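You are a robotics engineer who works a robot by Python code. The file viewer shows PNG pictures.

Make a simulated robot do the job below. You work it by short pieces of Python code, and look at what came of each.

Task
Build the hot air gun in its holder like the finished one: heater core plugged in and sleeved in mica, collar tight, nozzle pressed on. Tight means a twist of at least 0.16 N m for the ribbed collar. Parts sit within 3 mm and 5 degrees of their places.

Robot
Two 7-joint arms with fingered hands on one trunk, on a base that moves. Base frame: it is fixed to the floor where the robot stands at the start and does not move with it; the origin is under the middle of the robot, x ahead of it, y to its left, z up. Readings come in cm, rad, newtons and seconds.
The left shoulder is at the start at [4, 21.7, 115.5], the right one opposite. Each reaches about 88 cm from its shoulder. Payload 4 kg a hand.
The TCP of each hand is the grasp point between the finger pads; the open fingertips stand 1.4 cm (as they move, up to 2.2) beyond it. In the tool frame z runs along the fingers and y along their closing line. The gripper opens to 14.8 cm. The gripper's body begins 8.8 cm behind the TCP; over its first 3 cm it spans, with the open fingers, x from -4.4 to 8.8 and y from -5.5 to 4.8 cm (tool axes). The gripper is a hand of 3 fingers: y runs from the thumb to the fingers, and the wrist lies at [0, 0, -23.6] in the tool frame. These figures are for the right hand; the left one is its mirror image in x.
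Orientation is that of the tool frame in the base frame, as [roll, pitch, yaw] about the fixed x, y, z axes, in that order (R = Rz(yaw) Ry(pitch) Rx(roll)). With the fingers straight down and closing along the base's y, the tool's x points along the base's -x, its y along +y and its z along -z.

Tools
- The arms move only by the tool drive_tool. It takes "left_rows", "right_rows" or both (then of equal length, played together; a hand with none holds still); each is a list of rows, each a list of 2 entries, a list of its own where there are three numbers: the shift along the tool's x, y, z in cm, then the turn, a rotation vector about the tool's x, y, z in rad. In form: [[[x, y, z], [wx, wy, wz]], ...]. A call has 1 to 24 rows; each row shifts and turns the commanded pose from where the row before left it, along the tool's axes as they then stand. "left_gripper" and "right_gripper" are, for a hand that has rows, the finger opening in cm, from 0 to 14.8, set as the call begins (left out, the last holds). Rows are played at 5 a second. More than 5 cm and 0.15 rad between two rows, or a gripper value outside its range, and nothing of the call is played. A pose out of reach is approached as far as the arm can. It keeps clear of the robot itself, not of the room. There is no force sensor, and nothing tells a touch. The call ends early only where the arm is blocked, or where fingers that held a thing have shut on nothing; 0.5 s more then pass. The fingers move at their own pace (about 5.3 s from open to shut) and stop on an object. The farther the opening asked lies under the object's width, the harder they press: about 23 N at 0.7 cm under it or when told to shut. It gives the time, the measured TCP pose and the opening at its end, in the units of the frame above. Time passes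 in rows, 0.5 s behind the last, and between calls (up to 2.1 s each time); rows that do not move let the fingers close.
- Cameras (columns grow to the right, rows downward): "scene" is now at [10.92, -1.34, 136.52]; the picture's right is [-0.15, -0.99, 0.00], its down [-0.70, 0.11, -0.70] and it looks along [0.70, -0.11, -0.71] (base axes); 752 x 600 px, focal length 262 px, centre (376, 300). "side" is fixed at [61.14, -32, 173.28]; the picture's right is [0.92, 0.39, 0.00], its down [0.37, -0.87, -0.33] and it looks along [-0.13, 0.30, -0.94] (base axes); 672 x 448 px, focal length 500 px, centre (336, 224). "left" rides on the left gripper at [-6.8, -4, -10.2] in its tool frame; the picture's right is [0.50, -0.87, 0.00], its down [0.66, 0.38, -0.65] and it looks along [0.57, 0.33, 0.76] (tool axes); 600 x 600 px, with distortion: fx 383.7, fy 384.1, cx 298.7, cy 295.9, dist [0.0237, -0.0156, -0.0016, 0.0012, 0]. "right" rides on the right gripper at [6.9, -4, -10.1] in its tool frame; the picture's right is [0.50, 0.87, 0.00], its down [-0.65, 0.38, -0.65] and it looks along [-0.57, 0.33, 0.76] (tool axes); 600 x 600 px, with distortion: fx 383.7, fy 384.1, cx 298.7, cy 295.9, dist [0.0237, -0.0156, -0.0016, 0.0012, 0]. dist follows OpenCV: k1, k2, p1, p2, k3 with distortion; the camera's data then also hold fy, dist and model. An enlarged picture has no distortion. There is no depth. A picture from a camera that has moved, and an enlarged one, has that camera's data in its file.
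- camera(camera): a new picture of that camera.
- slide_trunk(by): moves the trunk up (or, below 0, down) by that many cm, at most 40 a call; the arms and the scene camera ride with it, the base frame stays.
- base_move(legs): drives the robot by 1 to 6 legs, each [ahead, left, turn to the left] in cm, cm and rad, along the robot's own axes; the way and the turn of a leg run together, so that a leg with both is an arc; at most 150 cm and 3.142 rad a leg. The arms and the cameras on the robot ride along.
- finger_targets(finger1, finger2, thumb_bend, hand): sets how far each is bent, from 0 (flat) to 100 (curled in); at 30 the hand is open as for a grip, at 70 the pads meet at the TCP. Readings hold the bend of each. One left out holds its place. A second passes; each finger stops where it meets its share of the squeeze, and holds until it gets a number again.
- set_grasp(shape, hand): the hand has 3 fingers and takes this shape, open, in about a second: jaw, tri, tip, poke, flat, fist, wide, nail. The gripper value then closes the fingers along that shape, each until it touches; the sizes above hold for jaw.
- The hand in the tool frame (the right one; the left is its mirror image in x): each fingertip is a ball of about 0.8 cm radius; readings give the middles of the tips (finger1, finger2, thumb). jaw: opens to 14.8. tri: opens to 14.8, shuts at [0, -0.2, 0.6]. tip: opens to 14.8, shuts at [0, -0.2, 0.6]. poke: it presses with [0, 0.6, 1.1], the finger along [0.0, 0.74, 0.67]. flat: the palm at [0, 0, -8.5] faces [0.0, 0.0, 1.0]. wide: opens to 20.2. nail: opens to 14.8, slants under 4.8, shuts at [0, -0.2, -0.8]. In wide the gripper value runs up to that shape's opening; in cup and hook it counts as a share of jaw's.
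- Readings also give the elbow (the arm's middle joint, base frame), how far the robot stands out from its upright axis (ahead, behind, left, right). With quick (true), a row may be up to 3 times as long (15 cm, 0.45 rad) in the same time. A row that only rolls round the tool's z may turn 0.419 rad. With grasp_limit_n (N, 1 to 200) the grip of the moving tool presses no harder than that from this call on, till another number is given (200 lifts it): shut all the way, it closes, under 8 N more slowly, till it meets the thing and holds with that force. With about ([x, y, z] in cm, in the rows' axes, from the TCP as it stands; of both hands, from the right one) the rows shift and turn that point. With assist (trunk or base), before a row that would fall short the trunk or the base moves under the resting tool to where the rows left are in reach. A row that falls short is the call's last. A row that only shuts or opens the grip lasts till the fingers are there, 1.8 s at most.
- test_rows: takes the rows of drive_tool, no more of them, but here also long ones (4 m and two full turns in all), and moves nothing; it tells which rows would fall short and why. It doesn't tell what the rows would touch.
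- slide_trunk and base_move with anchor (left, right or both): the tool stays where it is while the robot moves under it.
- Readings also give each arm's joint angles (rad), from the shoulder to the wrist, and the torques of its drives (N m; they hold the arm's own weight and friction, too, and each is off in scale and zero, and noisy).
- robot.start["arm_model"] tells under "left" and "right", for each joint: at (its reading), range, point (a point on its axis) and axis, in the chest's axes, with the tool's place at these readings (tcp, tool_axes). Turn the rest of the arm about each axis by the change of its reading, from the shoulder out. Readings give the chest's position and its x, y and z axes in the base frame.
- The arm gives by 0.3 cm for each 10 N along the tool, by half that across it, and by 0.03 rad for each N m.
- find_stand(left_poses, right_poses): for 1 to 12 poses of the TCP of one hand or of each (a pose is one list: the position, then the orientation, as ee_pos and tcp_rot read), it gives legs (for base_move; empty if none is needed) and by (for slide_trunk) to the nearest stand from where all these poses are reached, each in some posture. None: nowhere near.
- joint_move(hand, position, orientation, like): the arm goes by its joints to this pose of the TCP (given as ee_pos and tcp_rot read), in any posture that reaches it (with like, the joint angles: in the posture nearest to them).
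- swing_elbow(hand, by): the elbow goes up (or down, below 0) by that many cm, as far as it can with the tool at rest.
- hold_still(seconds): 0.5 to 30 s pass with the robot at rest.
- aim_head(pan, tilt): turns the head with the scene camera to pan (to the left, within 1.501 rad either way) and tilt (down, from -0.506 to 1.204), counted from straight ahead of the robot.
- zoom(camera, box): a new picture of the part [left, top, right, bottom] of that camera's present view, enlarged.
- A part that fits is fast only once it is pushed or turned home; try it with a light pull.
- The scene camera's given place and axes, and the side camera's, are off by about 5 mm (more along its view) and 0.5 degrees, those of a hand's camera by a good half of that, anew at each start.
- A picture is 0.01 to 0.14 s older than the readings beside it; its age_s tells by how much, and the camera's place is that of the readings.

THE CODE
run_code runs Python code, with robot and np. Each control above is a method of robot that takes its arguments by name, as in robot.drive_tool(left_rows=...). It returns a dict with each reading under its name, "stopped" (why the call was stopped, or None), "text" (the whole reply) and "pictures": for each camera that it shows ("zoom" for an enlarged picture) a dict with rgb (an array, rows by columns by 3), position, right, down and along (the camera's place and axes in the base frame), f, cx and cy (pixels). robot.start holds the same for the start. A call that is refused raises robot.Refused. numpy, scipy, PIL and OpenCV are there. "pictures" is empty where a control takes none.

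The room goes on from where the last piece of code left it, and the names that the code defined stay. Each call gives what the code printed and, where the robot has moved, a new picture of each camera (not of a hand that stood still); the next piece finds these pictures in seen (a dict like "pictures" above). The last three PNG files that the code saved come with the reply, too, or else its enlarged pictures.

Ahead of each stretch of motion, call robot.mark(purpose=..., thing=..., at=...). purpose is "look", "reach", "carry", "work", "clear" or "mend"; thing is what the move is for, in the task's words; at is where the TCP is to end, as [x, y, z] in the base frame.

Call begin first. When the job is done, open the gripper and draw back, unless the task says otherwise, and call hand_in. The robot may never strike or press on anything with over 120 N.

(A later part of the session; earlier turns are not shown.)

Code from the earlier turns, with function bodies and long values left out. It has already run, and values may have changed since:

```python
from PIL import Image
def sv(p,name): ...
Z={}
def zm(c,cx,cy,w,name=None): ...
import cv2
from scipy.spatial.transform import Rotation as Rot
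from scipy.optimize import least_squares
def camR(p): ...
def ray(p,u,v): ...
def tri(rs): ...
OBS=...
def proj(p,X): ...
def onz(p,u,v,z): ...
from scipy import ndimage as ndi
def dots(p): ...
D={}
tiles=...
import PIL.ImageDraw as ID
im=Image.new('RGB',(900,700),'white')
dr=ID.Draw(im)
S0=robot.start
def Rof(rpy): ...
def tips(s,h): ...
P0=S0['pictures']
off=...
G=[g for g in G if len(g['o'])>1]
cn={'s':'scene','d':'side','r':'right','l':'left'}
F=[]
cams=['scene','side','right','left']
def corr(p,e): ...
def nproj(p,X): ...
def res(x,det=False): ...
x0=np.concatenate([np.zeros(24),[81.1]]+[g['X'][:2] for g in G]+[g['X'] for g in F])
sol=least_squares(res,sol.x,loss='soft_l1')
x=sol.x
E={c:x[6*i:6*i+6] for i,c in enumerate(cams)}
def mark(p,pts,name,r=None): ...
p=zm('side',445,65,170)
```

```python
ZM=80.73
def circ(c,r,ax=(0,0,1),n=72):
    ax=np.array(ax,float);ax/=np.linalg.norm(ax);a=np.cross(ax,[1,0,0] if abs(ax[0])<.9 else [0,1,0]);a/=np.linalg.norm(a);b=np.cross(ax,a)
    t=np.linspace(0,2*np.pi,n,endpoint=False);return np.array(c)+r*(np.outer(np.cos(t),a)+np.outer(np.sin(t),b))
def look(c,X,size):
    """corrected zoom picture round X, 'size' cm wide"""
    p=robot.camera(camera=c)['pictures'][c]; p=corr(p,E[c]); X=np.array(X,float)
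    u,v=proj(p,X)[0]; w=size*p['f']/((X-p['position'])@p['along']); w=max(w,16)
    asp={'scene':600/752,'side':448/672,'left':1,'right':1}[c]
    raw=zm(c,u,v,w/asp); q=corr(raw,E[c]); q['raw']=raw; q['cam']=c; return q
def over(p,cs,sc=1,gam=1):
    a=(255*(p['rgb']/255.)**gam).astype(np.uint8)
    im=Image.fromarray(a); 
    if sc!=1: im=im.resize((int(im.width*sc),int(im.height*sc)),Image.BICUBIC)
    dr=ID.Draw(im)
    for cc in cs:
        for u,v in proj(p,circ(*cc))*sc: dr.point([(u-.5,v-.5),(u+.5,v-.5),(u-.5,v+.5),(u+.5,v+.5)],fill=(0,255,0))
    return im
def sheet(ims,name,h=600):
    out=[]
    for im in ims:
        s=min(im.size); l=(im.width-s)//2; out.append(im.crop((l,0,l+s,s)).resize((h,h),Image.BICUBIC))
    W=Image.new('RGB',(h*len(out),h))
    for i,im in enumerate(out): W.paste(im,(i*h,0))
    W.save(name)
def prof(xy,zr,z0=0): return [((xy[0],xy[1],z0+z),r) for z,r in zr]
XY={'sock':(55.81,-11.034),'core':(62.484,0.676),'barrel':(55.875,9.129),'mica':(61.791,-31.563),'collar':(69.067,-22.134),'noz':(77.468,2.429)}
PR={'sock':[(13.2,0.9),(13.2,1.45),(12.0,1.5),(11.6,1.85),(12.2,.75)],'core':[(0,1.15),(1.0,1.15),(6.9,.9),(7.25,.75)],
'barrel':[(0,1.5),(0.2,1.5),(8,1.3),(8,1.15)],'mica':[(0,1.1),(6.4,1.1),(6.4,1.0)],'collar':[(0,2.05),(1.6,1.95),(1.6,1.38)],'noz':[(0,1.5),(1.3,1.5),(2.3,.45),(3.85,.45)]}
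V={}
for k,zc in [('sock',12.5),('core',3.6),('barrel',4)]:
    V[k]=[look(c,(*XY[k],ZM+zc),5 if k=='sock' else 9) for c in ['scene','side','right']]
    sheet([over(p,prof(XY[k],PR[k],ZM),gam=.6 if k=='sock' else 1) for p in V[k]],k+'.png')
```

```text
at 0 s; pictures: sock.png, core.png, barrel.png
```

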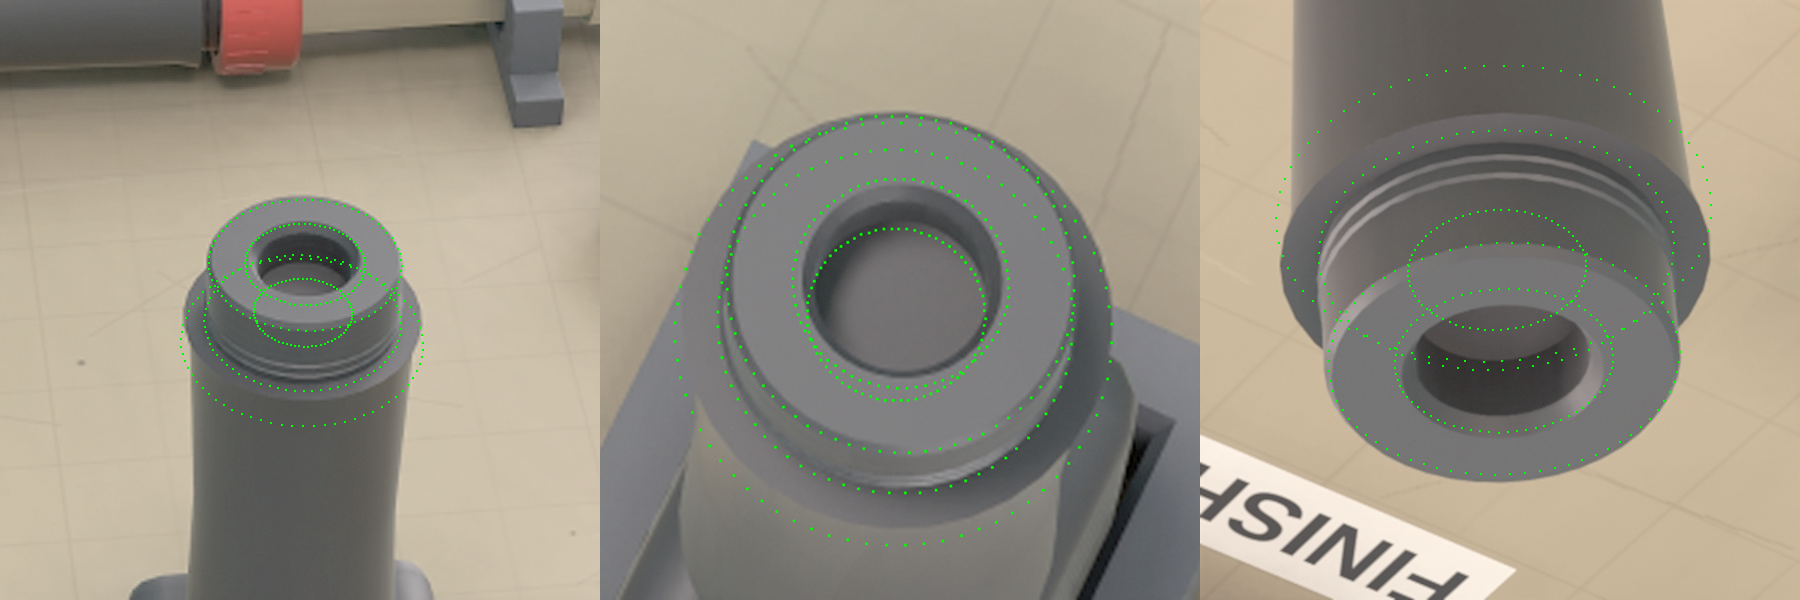

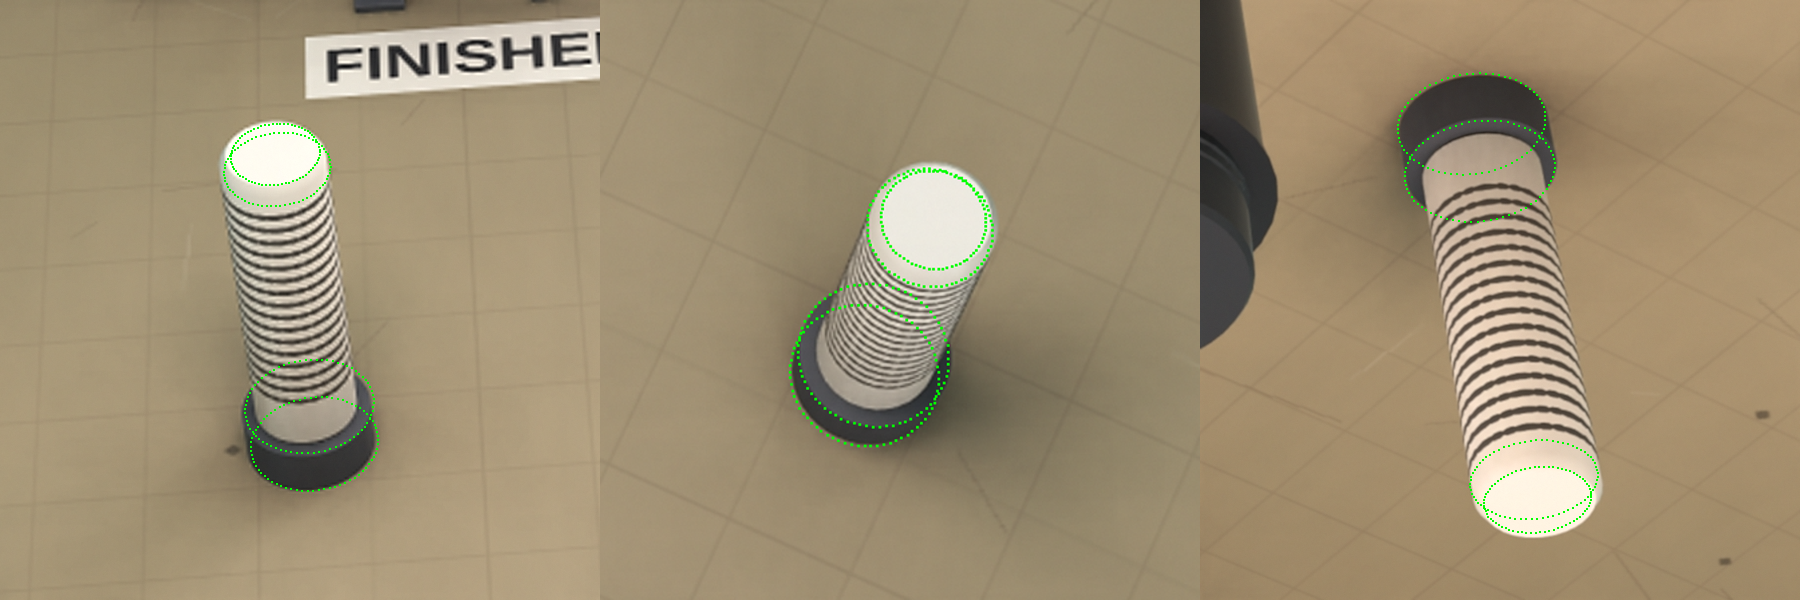

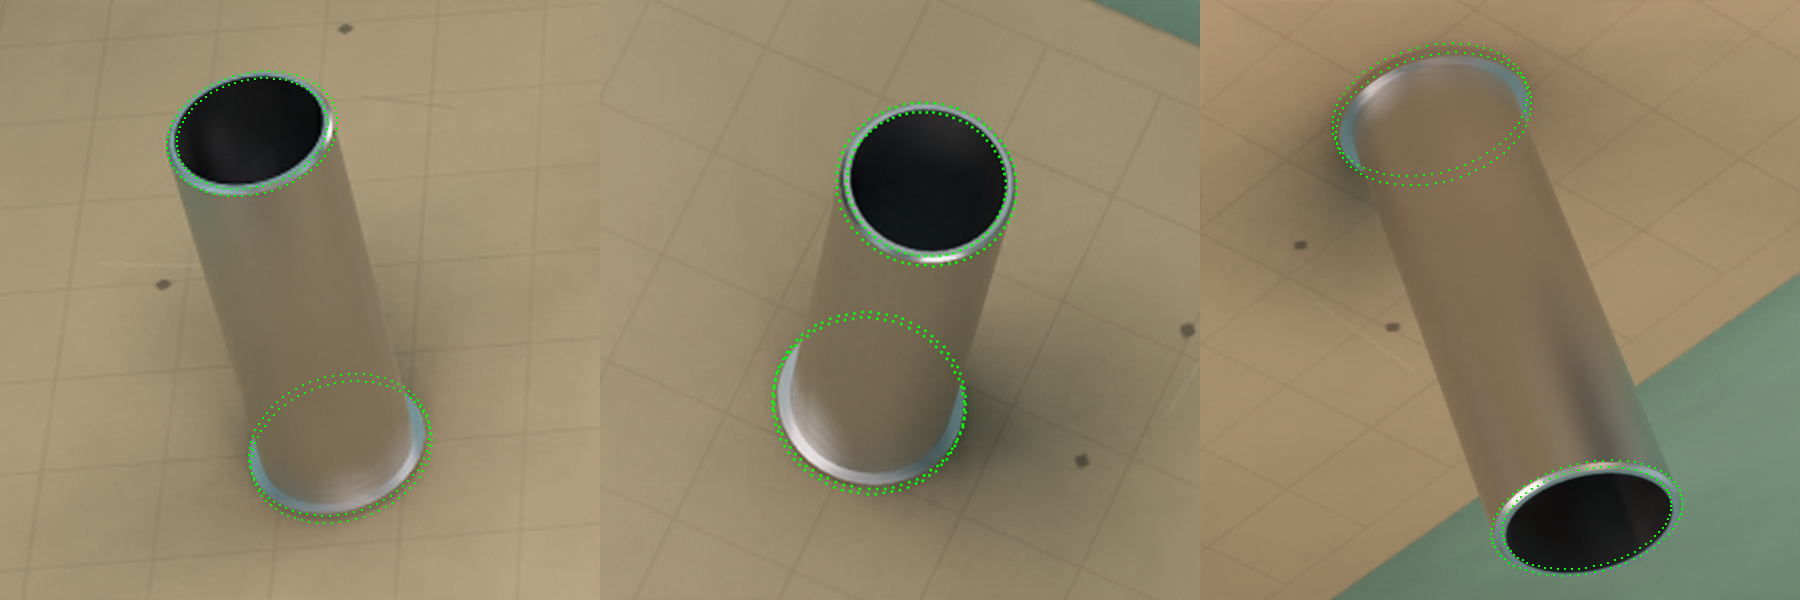

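```python
for k,zc,sz in [('mica',3.2,8),('collar',.8,6),('noz',2,6)]:
    V[k]=[look(c,(*XY[k],ZM+zc),sz) for c in ['scene','side','right']]
    sheet([over(p,prof(XY[k],PR[k],ZM)) for p in V[k]],k+'.png')
```

```text
at 0 s; pictures: mica.png, collar.png, noz.png
```

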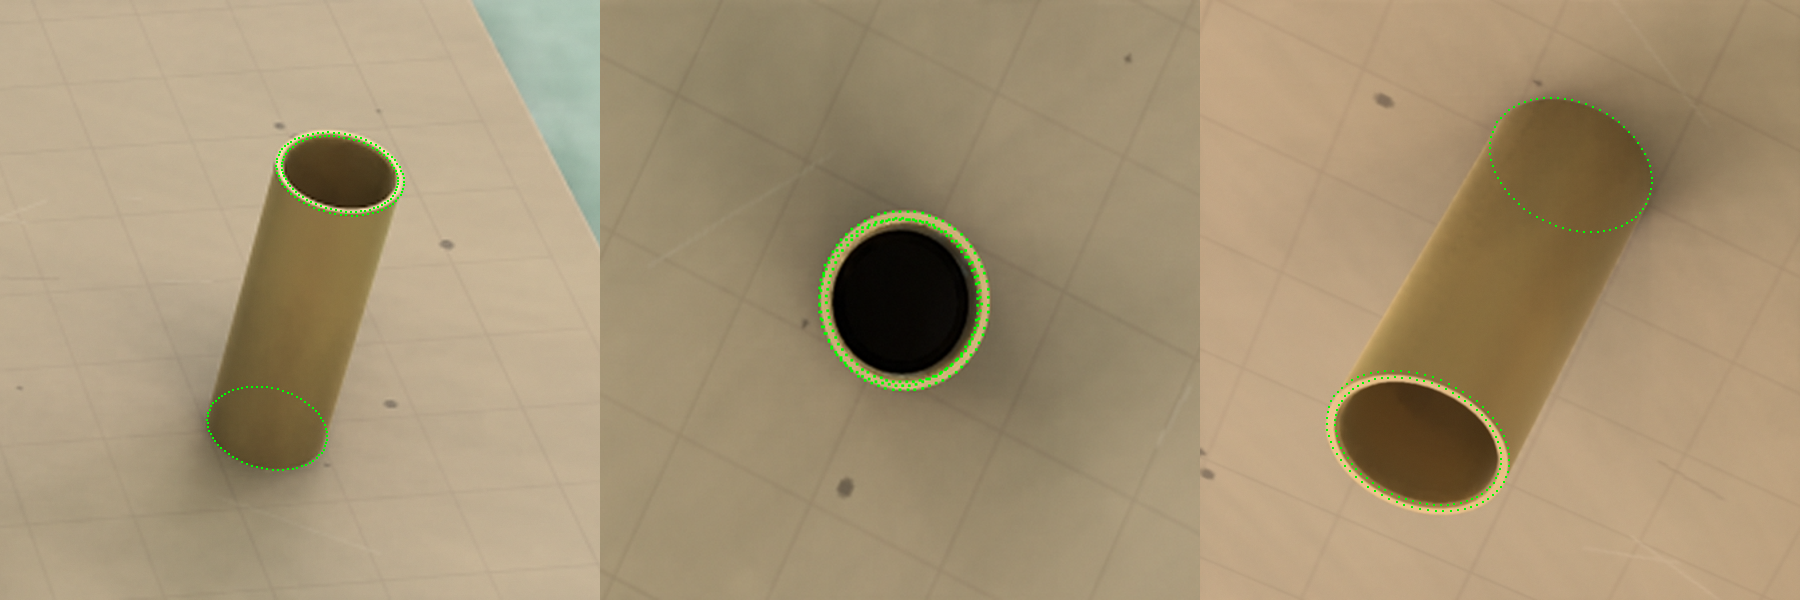

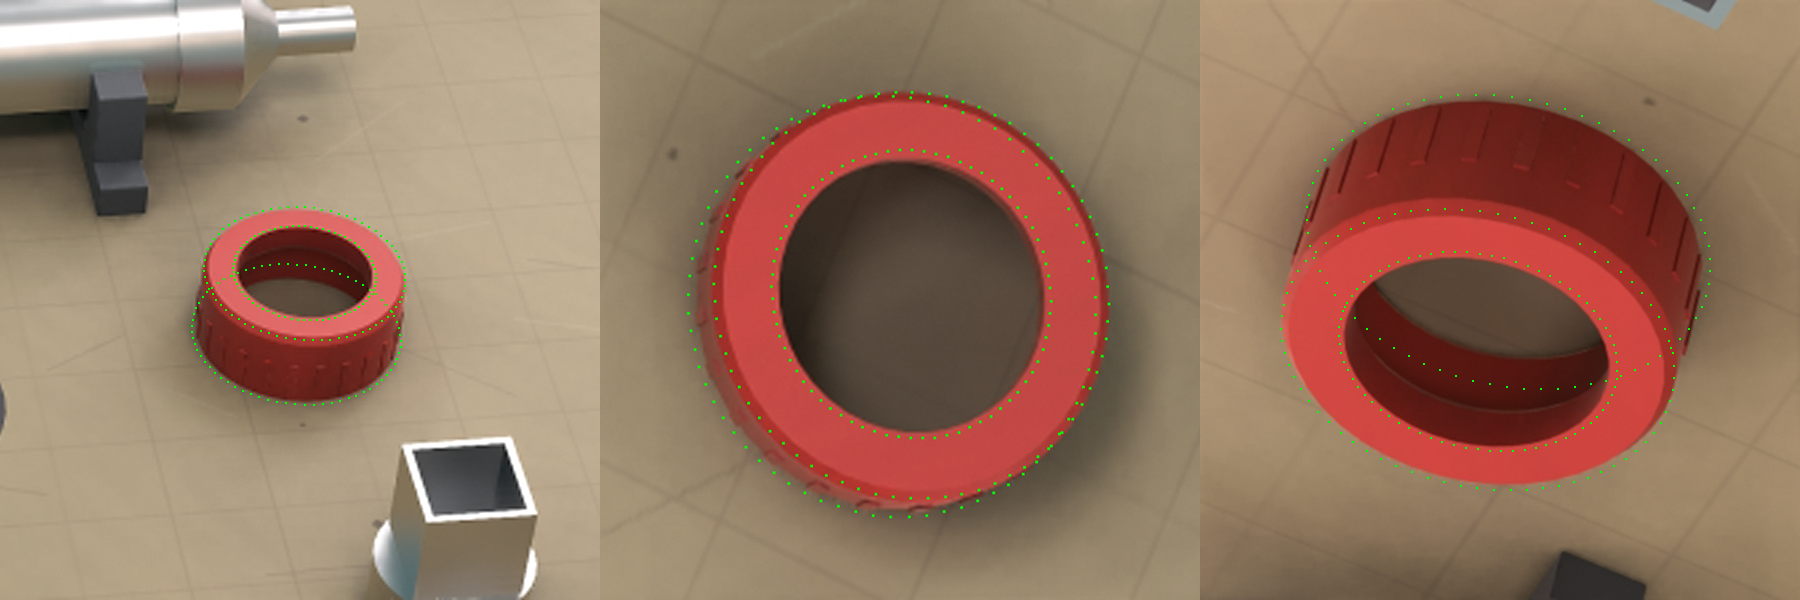

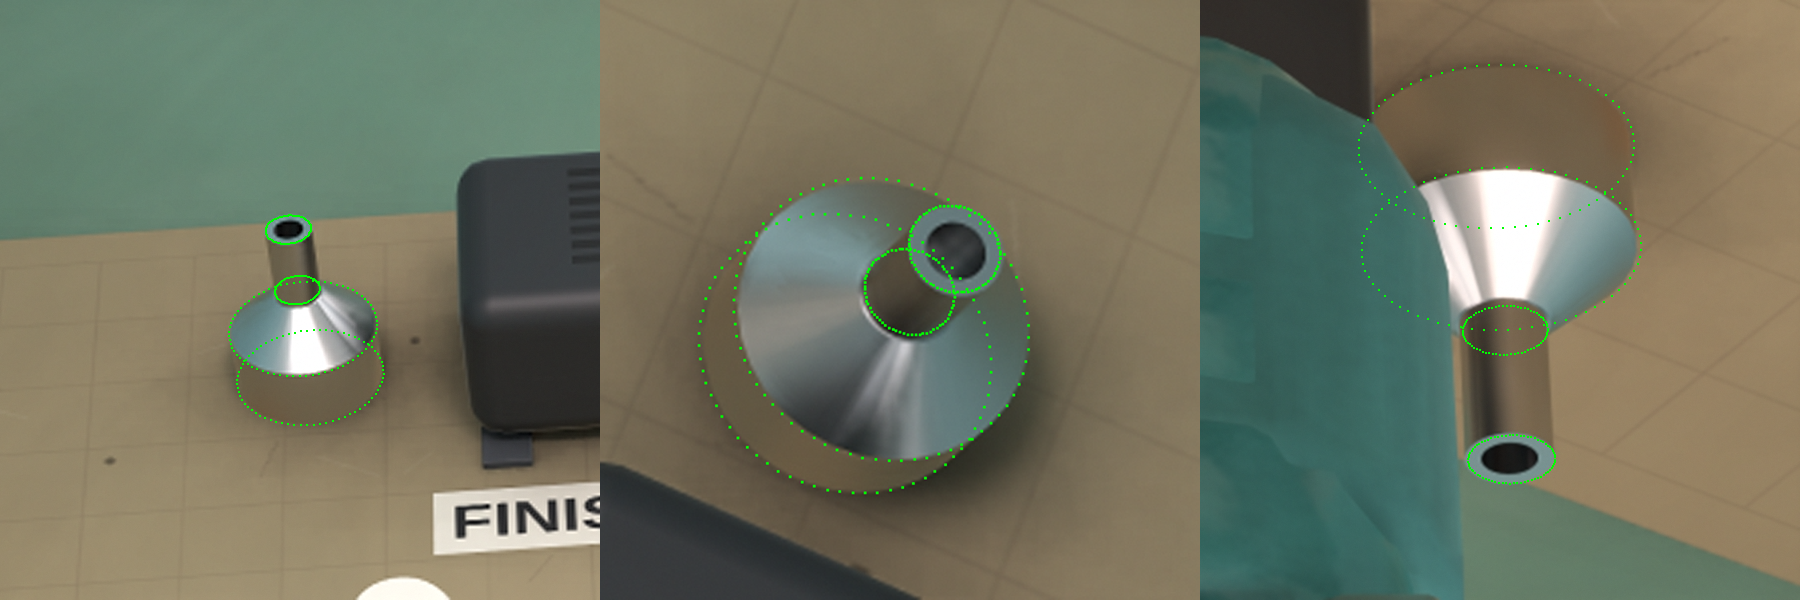

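```python
pa=corr(Z['s_fin'],E['scene']);pb=corr(Z['d_fin'],E['side'])
tipF,e=tri([ray(pa,708.5,266),ray(pb,394.5,381)]);print(tipF,e)
c2=onz(pb,523,40,tipF[2]);print(c2)
axF=tipF-c2;axF/=np.linalg.norm(axF);print(axF)
VF=[look('scene',tipF-axF*6,14),look('side',tipF-axF*6,14)]
def fin(zr): return [(tipF-axF*z,r,axF) for z,r in zr]
zr=[(0,.45),(2.55,1.5),(3.85,1.5),(10.0,1.95),(11.6,2.0),(12,1.83)]
sheet([over(p,fin(zr)) for p in VF],'a.png',800)
VF2=[look('scene',tipF-axF*11,6),look('side',tipF-axF*11,6)]
sheet([over(p,fin(zr),gam=.6) for p in VF2],'b.png',800)
PR['sock']=[(13.25,0.84),(13.25,1.42),(12.05,1.83),(12.55,.73),(13.15,.73)]
sheet([over(p,prof(XY['sock'],PR['sock'],ZM),gam=.6) for p in V['sock']],'c.png')
```

```text
[ 75.825 -24.847  82.771] [0.034 0.034]
[ 76.259 -12.569  82.771]
[-0.035 -0.999  0.   ]
at 0 s; pictures: a.png, b.png, c.png
```

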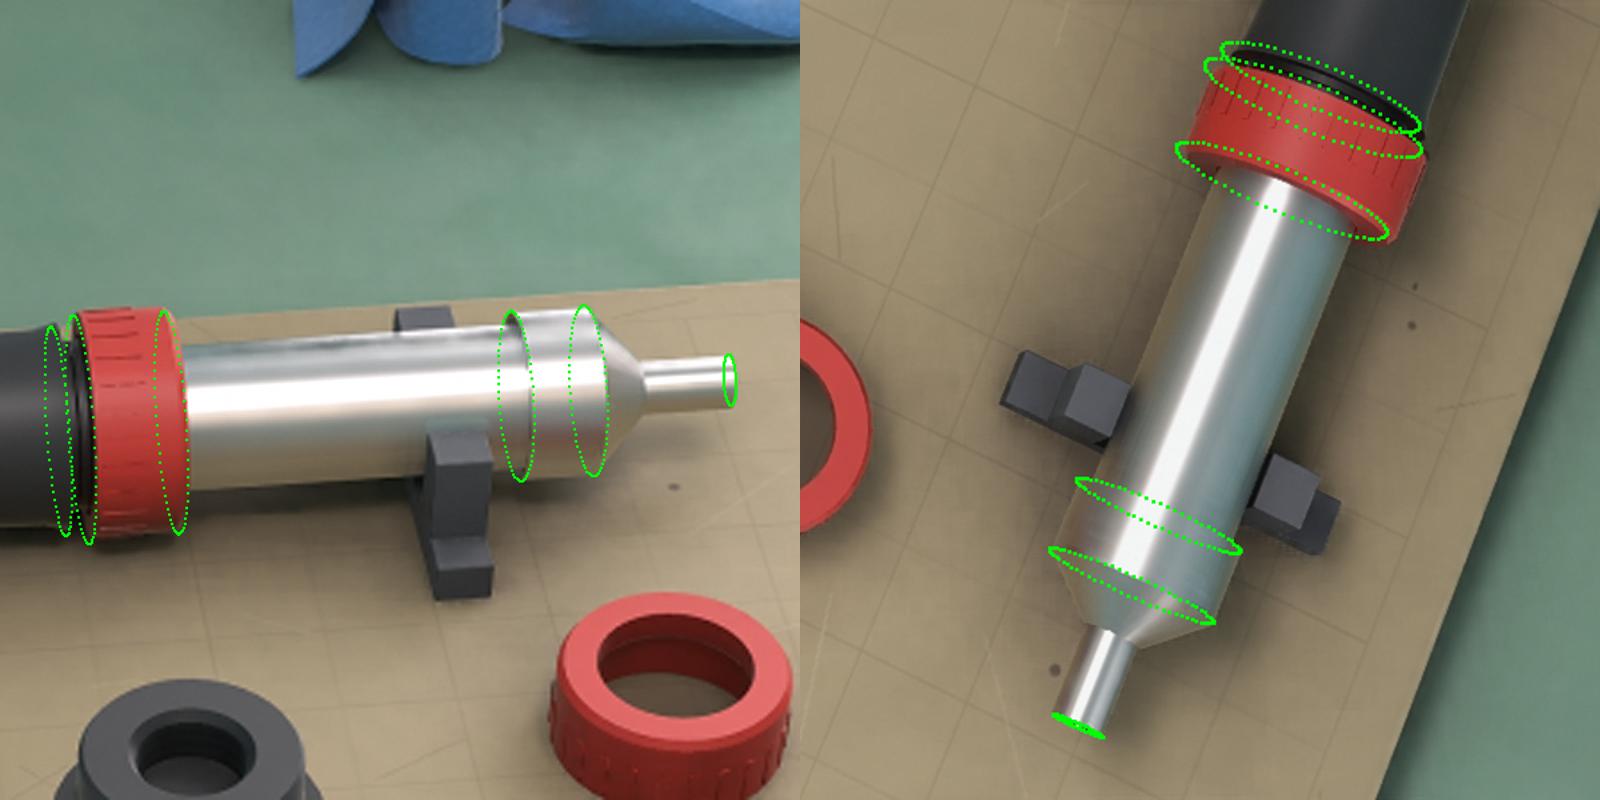

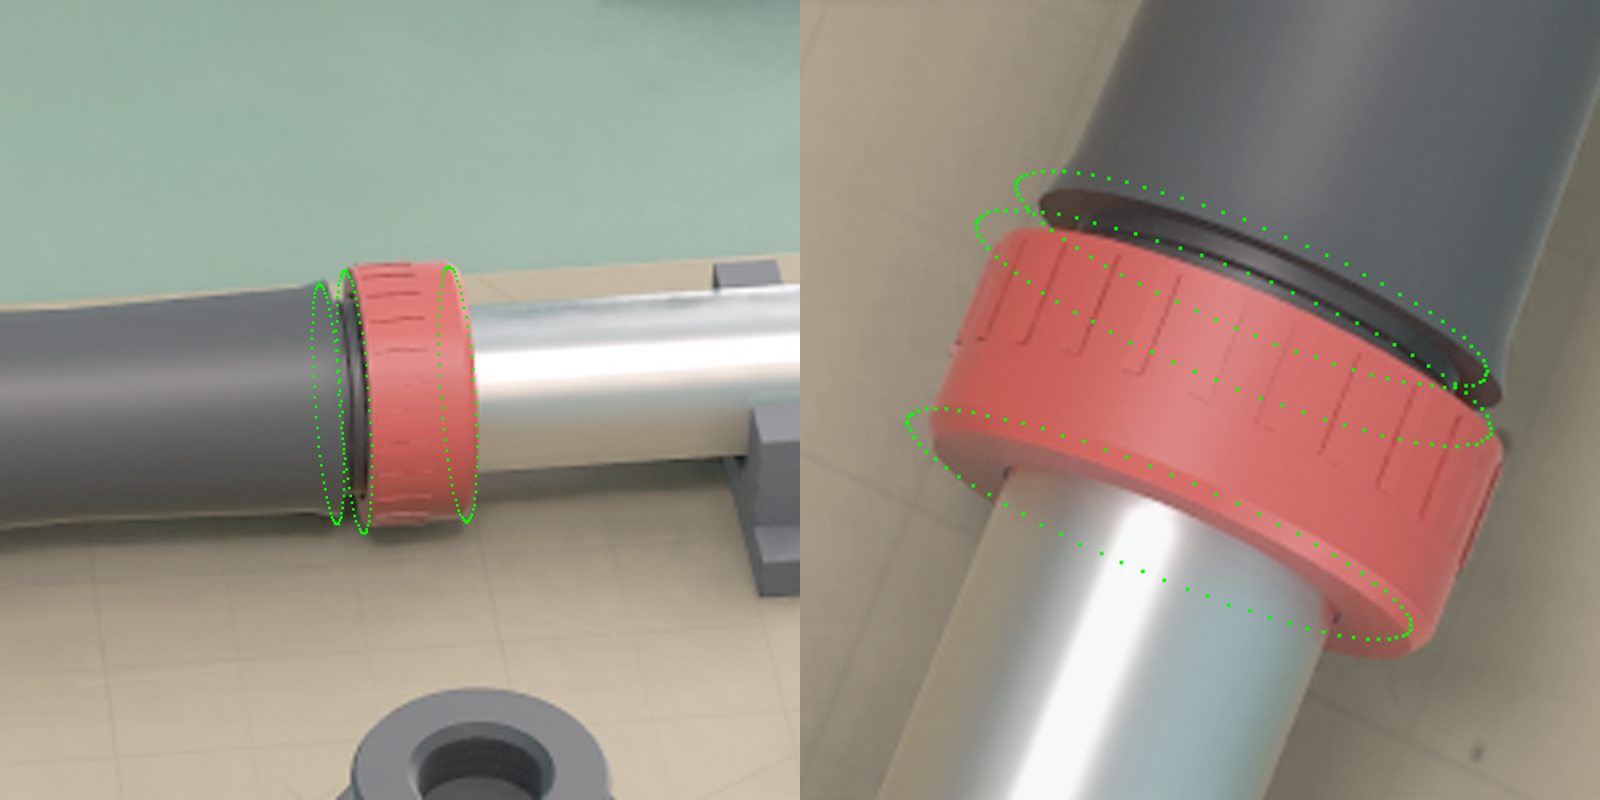

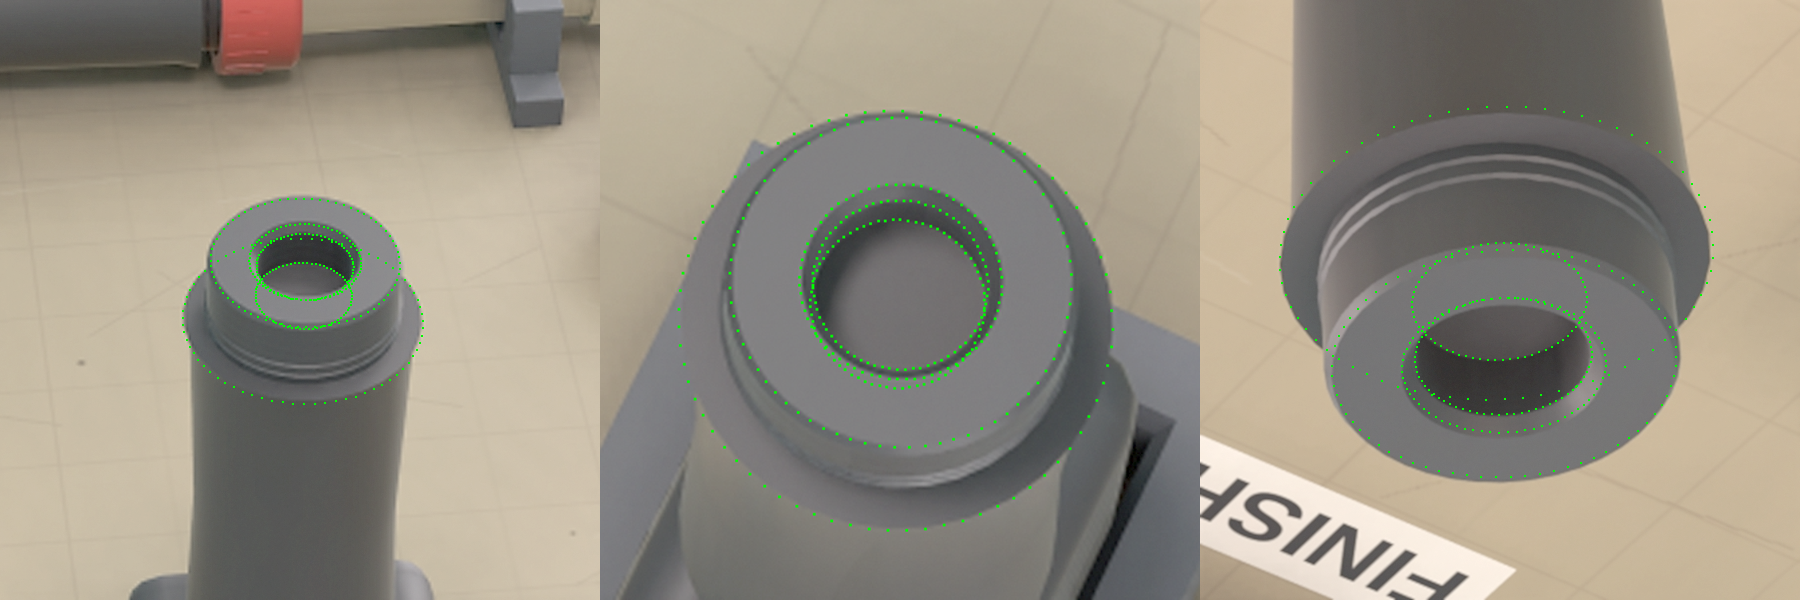

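```python
C0={c:corr(P0[c],E[c]) for c in cams}
print('table edge',onz(C0['scene'],133,384,79.9),onz(C0['scene'],627,341,79.9),onz(C0['side'],203,446,79.9),onz(C0['side'],372,122,79.9))
print('foot',onz(C0['scene'],513,436,0))
for z in (0,10,20,30): print('base',z,onz(C0['side'],293,235,z),onz(C0['side'],270,288,z),onz(C0['side'],200,316,z))
print('col',tri([ray(C0['scene'],250,462),ray(C0['side'],218,45)]))
for z in (85,95,100): print(z,onz(C0['scene'],410,421,z),onz(C0['side'],190,125,z))
def rpy(yaw): return [np.pi,0,np.pi+yaw]
Lp=[[*XY['core'],87.5,*rpy(-.52)],[*XY['sock'],109,*rpy(-.52)],[*XY['barrel'],88,*rpy(-.52)],[*XY['noz'],82.3,*rpy(-.52)]]
Rp=[[*XY['mica'],87,*rpy(1.57)],[*XY['sock'],108,*rpy(1.57)],[*XY['collar'],82.3,*rpy(1.57)],[*XY['sock'],94.5,*rpy(1.57)]]
r=robot.find_stand(left_poses=Lp,right_poses=Rp);print(r['text'])
p=zm('side',200,170,340,'a')
```

```text
table edge [47.422 51.172 79.9  ] [ 40.877 -71.783  79.9  ] [ 42.626 -48.537  79.9  ] [46.171 21.086 79.9  ]
foot [ 42.306 -71.866   0.   ]
base 0 [24.003 12.46   0.   ] [24.639 -8.403  0.   ] [  6.578 -26.568   0.   ]
base 10 [26.149  9.877 10.   ] [26.748 -9.779 10.   ] [  9.732 -26.893  10.   ]
base 20 [28.295  7.294 20.   ] [ 28.856 -11.155  20.   ] [ 12.886 -27.217  20.   ]
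base 30 [30.44   4.711 30.   ] [ 30.965 -12.53   30.   ] [ 16.04  -27.542  30.   ]
col (array([ 20.245,  12.069, 102.593]), array([0.168, 0.168]))
85 [27.916 -9.897 85.   ] [13.698  3.566 85.   ]
95 [24.545 -8.201 95.   ] [19.095 -0.505 95.   ]
100 [ 22.86   -7.353 100.   ] [ 21.793  -2.541 100.   ]
legs: [[15.0, -7.5, 0.0]]
by: 0.0
at 0 s; pictures: scene, side, a.png
```

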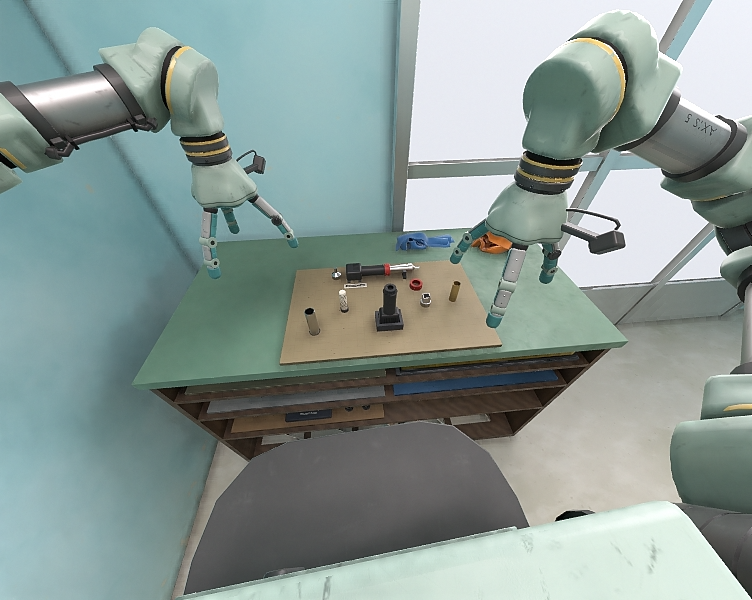

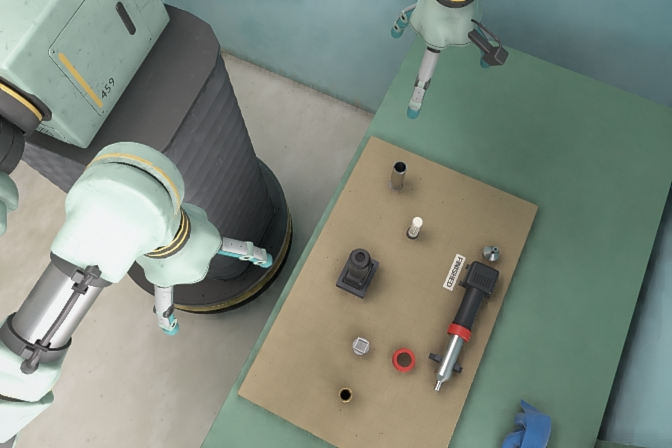

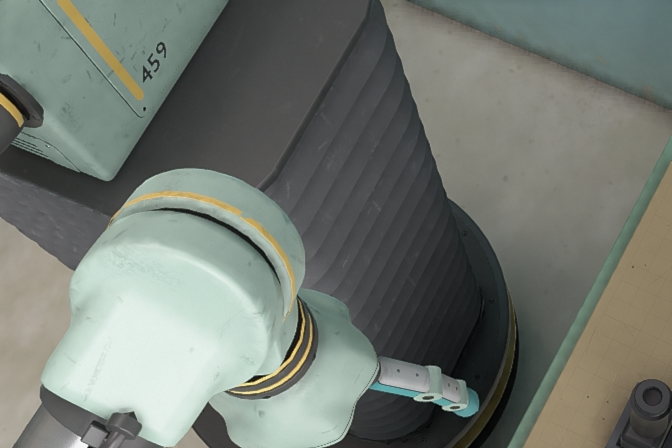

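```python
DOT=np.array([[x[25+2*i],x[26+2*i],x[24]] for i in range(len(G))])
robot.mark(purpose='reach',thing='heater core',at=[70,-0.7,109.2])
S=robot.base_move(legs=[[13.15,-8.05,-0.15]])
print(S['text'])
```

```text
clock: 2.0
left_ee_pos: [69.98, -0.84, 109.21]
left_tcp_rot: [3.138, -0.004, 2.995]
left_gripper_width: 14.82
left_shape: jaw
left_bend: [30.0, 30.0, 30.0]
left_fingertips: [[-7.13, 4.13, 0.6], [7.17, 4.05, 0.57], [-0.09, -8.27, 0.59]]
left_joint angles: [2.0, 0.476, -1.751, 1.353, -1.904, 2.063, -1.405]
left_joint torques: [25.08, -3.07, 9.06, 0.59, 0.06, -0.09, 0.24]
left_elbow: [52.42, 21.13, 129.28]
right_ee_pos: [46.97, -38.78, 109.6]
right_tcp_rot: [3.14, -0.005, 2.995]
right_gripper_width: 14.79
right_shape: jaw
right_bend: [30.0, 30.0, 30.0]
right_fingertips: [[7.14, 4.09, 0.62], [-7.03, 4.09, 0.62], [-0.01, -8.21, 0.58]]
right_joint angles: [1.833, 0.89, -1.262, 2.087, -2.122, 2.477, 1.902]
right_joint torques: [12.53, -1.43, 6.73, -1.14, 0.23, 0.17, 0.18]
right_elbow: [33.16, -60.92, 122.83]
trunk travel left (down, up): [-32.6, 18.0]
robot x, y, heading: [12.19, -8.97, -0.145]
stands out: [65.2, 27.6, 43.0, 55.5]
chest position: [13.13, -9.36, 115.36]
chest axes: [[0.9891, -0.1472, -0.0057], [0.1472, 0.9891, 0.0015], [0.0055, -0.0024, 1.0]]
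head pan, tilt: [-0.152, 0.784]
at 2 s; pictures: scene, right, left, side
```

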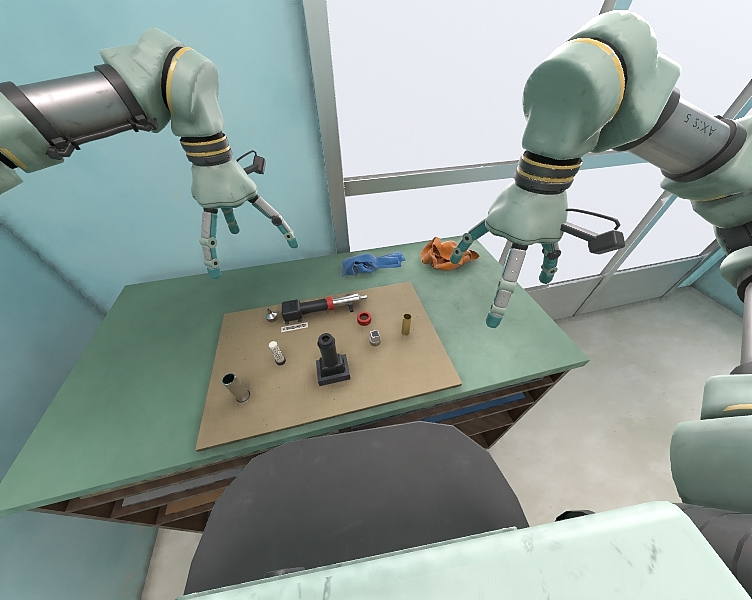

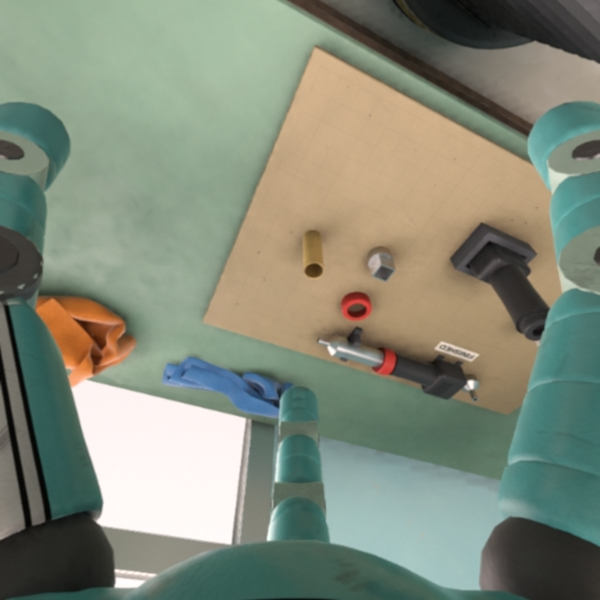

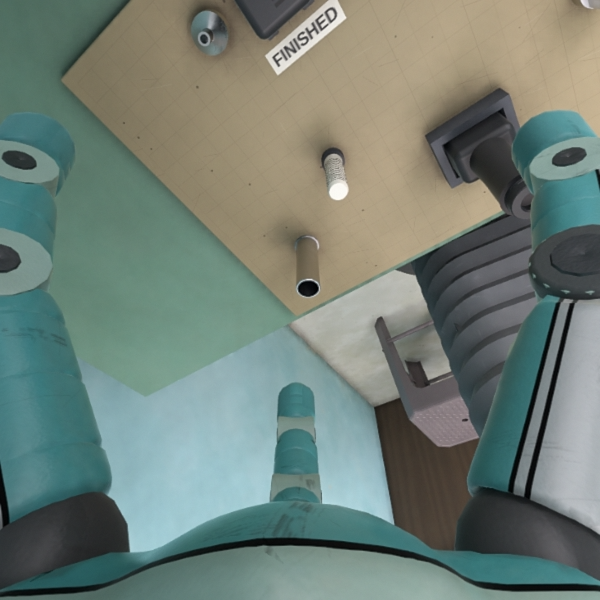

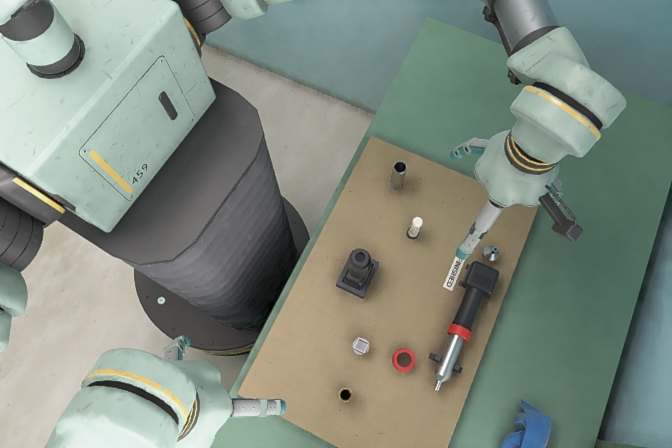

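```python
VIEWS=[{'c':c,'p':{k:P0[c][k] for k in('position','right','down','along')},'n':[n for n,X in D[c]]} for c in cams]
def addview(c,ts):
    L=[]
    for x_,y_,w in ts:
        p=zm(c,x_,y_,w); q=corr(p,E[c])
        for u,v,a in dots(p):
            n=np.array([(u-p['cx'])/p['f'],(v-p['cy'])/p['f']]); X=onz(q,u,v,ZM)
            if all(np.linalg.norm(X-l[1])>0.2 for l in L): L.append((n,X))
    VIEWS.append({'c':c,'p':{k:p[k] for k in('position','right','down','along')},'n':[n for n,X in L]}); return len(L)
def bundle(tol=0.45):
    global E,ZM,DOT
    G=[]
    for i,v in enumerate(VIEWS):
        q=corr(v['p'],E[v['c']]+v.get('e',np.zeros(6))); q.update(f=1,cx=0,cy=0)
        for n in v['n']:
            X=onz(q,n[0],n[1],ZM); ds=[np.linalg.norm(X-g['X']) for g in G]
            if ds and min(ds)<tol and i not in G[int(np.argmin(ds))]['o']: G[int(np.argmin(ds))]['o'][i]=n
            else: G.append({'X':X,'o':{i:n}})
    G=[g for g in G if len(g['o'])>1]; nv=len(VIEWS)
    def rs(x):
        Ee={c:x[6*i:6*i+6] for i,c in enumerate(cams)}; r=[]
        C=[corr(v['p'],Ee[v['c']]+x[25+6*i:31+6*i]) for i,v in enumerate(VIEWS)]; RR=[camR(c) for c in C]; k=25+6*nv
        for g in G:
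            X=np.array([x[k],x[k+1],x[24]]);k+=2
            for i,n in g['o'].items():
                q=(X-C[i]['position'])@RR[i]; r+=list((q[:2]/q[2]-n)/0.00015)
        for c in cams:
            s=1 if c in('scene','side') else 0.55
            r+=list(Ee[c][:3]/(np.array([.35,.35,.6])*s))+list(Ee[c][3:]/(0.006*s))
        for i in range(nv): r+=list(x[25+6*i:31+6*i]/np.array([.03]*3+[.0012]*3))
        return np.array(r)
    x0=np.concatenate([E[c] for c in cams]+[[ZM],np.zeros(6*nv)]+[g['X'][:2] for g in G])
    s=least_squares(rs,x0,x_scale='jac'); s=least_squares(rs,s.x,loss='soft_l1',f_scale=2,x_scale='jac'); x=s.x
    E={c:x[6*i:6*i+6] for i,c in enumerate(cams)}; ZM=x[24]
    for i,v in enumerate(VIEWS): v['e']=x[25+6*i:31+6*i]; print(v['c'],sum(i in g['o'] for g in G),np.round(v['e'][:3],3),np.round(v['e'][3:]*1000,1))
    DOT=np.c_[x[25+6*nv:].reshape(-1,2),np.full(len(G),ZM)]
    r=rs(x); print('rms',r.std(),np.abs(r).max(),ZM); print(E)
print(addview('scene',[(x_,y_,90) for x_,y_ in [(250,340),(325,325),(395,310),(235,410),(310,395),(380,380),(430,365)]]))
print(addview('right',[(330,120,150),(290,230,150),(270,310,150),(430,160,150),(420,280,150),(480,360,130)]))
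print(addview('left',[(140,80,160),(220,170,160),(290,90,160),(430,80,160),(370,210,160),(290,260,140),(520,70,140)]))
bundle()
def refit():
    out={}
    for k in ['sock','core','barrel','mica','collar','noz']:
        out[k]=tri([ray(corr(Z[n],E[cn[n[0]]]+VIEWS[cams.index(cn[n[0]])]['e']),u,v) for n,u,v in OBS[k]])[0]; print(k,out[k])
    return out
TOP=refit()
Image.new('RGB',(8,8)).save('a.png')
```

```text
24
13
15
scene 23 [ 0.021  0.002 -0.001] [-0.1 -0.  -0. ]
side 22 [-0.002  0.001  0.002] [-0.  -0.2 -0. ]
right 23 [0.019 0.026 0.014] [ 0.2  0.6 -0.8]
left 3 [ 0.014  0.031 -0.007] [-1.6  1.6  0.5]
scene 24 [-0.022 -0.002  0.   ] [-0.1 -0.2  0.1]
right 13 [-0.016 -0.022 -0.013] [-0.  -1.   0.4]
left 6 [-0.013 -0.033  0.005] [ 1.2 -0.9  0. ]
rms 0.3523644131450532 1.6674516608819765 81.18087958883508
{'scene': array([-0.149, -0.001, -0.318, -0.005, -0.008,  0.002]), 'side': array([-0.293,  0.124,  1.   , -0.001, -0.007, -0.   ]), 'right': array([ 0.14 ,  0.128,  0.211,  0.001, -0.003, -0.002]), 'left': array([ 0.065, -0.056, -0.332, -0.002,  0.004,  0.005])}
sock [ 55.605 -10.97   94.285]
core [62.189  0.626 88.385]
barrel [55.7    9.031 89.105]
mica [ 61.537 -31.275  87.557]
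collar [ 68.738 -21.95   82.787]
noz [77.041  2.37  84.976]
at 2 s; pictures: a.png
```

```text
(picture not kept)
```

```python
p=corr(zm('side',390,290,330),E['side']+VIEWS[1]['e'])
def rect(p,x0,x1,y0,y1,z,s=20,th=0):
    xs=np.arange(x0,x1,1/s);ys=np.arange(y0,y1,1/s);XX,YY=np.meshgrid(xs,ys,indexing='ij')
    c,sn=np.cos(th),np.sin(th); Pn=np.stack([63+c*XX-sn*YY,-12+sn*XX+c*YY,0*XX+z],-1).reshape(-1,3)
    uv=proj(p,Pn).reshape(*XX.shape,2).astype(np.float32)-.5
    return cv2.remap(p['rgb'],uv[...,0],uv[...,1],cv2.INTER_LINEAR)
best=None
for th in np.arange(-.07,-.03,.002):
    g=rect(p,-14,14,-22,22,ZM,th=th).astype(np.float32).mean(2); d=(cv2.medianBlur(g.astype(np.uint8),15)-g).clip(-6,6)
    pr=d.mean(0)
    if best is None or pr.std()>best[0]: best=(pr.std(),th,pr,d.mean(1))
for pr in best[2:]:
    t=np.arange(len(pr))/20; Ts=np.arange(1.5,3,.001); sc=[sum(abs(((pr-pr.mean())*np.exp(2j*np.pi*k*t/T)).sum()) for k in (1,2,3,4)) for T in Ts]; print(best[1],Ts[np.argmax(sc)])
def Ry(yaw): return Rof(rpy(yaw))
def pose(h): return np.array(S[h+'_ee_pos'],float),Rof(S[h+'_tcp_rot'])
def yawof(R): return np.arctan2(-R[1,0],-R[0,0])
def torows(p0,R0,ps):
    rows=[]
    for p1,R1 in ps:
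        rows.append([list(map(float,R0.T@(p1-p0))),list(map(float,Rot.from_matrix(R0.T@R1).as_rotvec()))]); p0,R0=p1,R1
    return rows
from math import comb
def curve(p0,R0,pts,R1=None,n=None,v=3.0,rotend=1.0,rotstart=0.0):
    Pn=np.array([p0]+list(pts),float); m=len(Pn)-1; t=np.linspace(0,1,400)
    B=sum(np.outer(comb(m,i)*t**i*(1-t)**(m-i),Pn[i]) for i in range(m+1)); s=np.r_[0,np.cumsum(np.linalg.norm(np.diff(B,axis=0),axis=1))]+t*1e-9
    R1=R0 if R1 is None else R1; rv=Rot.from_matrix(R0.T@R1).as_rotvec()
    if n is None: n=int(max(2,np.ceil(s[-1]/v*1.5),np.ceil(np.linalg.norm(rv)/(rotend-rotstart)/0.14*1.5)))
    out=[]
    for i in range(1,n+1):
        u=i/n; u=u*u*(3-2*u); w=np.clip((u-rotstart)/(rotend-rotstart),0,1)
        out.append((np.array([np.interp(u*s[-1],s,B[:,k]) for k in range(3)]),R0@Rot.from_rotvec(rv*w).as_matrix()))
    return out
CMD={h:pose(h) for h in('left','right')}
def show(h):
    p_,R_=pose(h); print(h,'t',S['clock'],'stop',S['stopped'],'pos',p_,'cmd',CMD[h][0],'z-axis',R_[:,2],'yaw %.3f'%yawof(R_),'w',S[h+'_gripper_width'],'\n  tips',S[h+'_fingertips'],'\n  q',S[h+'_joint angles'],'tau',S[h+'_joint torques'],'chest',S['chest position'])
def play(L=None,R=None,lg=None,rg=None,test=False,**kw):
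    global S
    a={}; n=max(len(L or []),len(R or []))
    for h,ps,g in(('left',L,lg),('right',R,rg)):
        if ps:
            ps=list(ps)+[ps[-1]]*(n-len(ps)); a[h+'_rows']=torows(*CMD[h],ps)
            if g is not None and not test: a[h+'_gripper']=g
    if test: print(robot.test_rows(**a)['text']); return
    S=robot.drive_tool(**a,**kw)
    for h,ps in(('left',L),('right',R)):
        if ps: CMD[h]=ps[-1]; show(h)
    if S['stopped']: print(S['text'])
YL=-0.52
Lc=curve(*CMD['left'],[[62.3,.65,103],[62.3,.65,92.5]],Ry(YL))
play(L=Lc,test=True)
play(L=[(np.array([62.3,.65,87]),Ry(YL)),(np.array([55.7,-11,109]),Ry(YL)),(np.array([55.7,9,88]),Ry(YL)),(np.array([77.3,2.4,82.5]),Ry(YL))],test=True)
play(R=[(np.array([61.6,-31.4,87]),Ry(1.57)),(np.array([55.7,-11,109]),Ry(1.57)),(np.array([69,-22,82.5]),Ry(3)),(np.array([55.7,-11,105]),Ry(3.66)),(np.array([55.7,-11,95]),Ry(3.66))],test=True)
Image.new('RGB',(8,8)).save('a.png')
```

```text
-0.05199999999999999 1.9879999999999463
-0.05199999999999999 1.9889999999999461
every row is in reach
left fingertips at the last pose, as now bent (base frame): [[70.4, 0.8, 92.0], [58.0, 7.9, 91.9], [58.1, -6.3, 92.0]]
every row is in reach
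left fingertips at the last pose, as now bent (base frame): [[85.4, 2.6, 82.0], [73.0, 9.6, 81.9], [73.1, -4.6, 82.0]]
every row is in reach
right fingertips at the last pose, as now bent (base frame): [[63.6, -10.9, 94.6], [51.3, -17.9, 94.6], [51.4, -3.7, 94.6]]
at 2 s; pictures: scene, side, a.png
```

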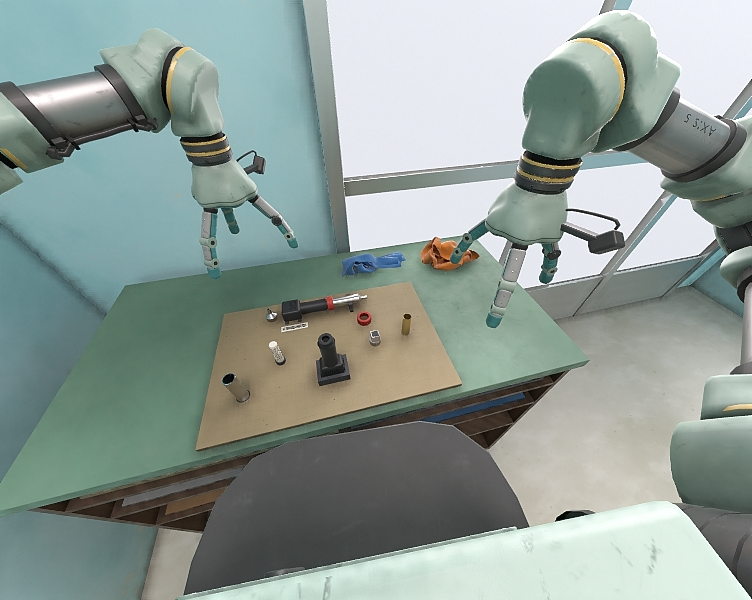

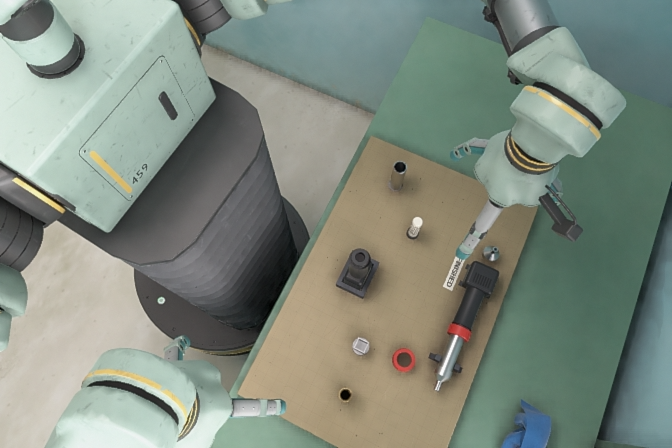

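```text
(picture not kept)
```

```python
dd=np.linalg.norm(DOT[:,None]-DOT[None],axis=2); i_,j_=np.unravel_index(dd.argmax(),dd.shape); SCL=(DOT[i_].copy(),DOT[j_].copy(),dd.max()*2/1.9885); print(SCL)
robot.mark(purpose='reach',thing='heater core',at=[62.3,.65,86.6])
play(L=curve(*CMD['left'],[[62.3,.65,103],[62.3,.65,91.5]],Ry(YL),n=16),lg=4.5)
```

```text
(array([77.331, 14.18 , 81.181]), array([ 45.937, -34.405,  81.181]), np.float64(58.180251753103256))
left t 6.4 stop None pos [62.04  0.68 91.65] cmd [62.3   0.65 91.5 ] z-axis [-0.001 -0.004 -1.   ] yaw -0.521 w 4.52 
  tips [[-2.65, 1.52, 0.55], [2.57, 1.66, 0.56], [-0.05, -3.07, 0.63]] 
  q [1.698, 0.663, -1.754, 1.88, -2.037, 1.724, -1.269] tau [21.64, -2.85, 9.49, 2.77, 0.02, -0.15, 0.27] chest [12.97, -9.1, 115.22]
at 6 s; pictures: scene, left, side
```

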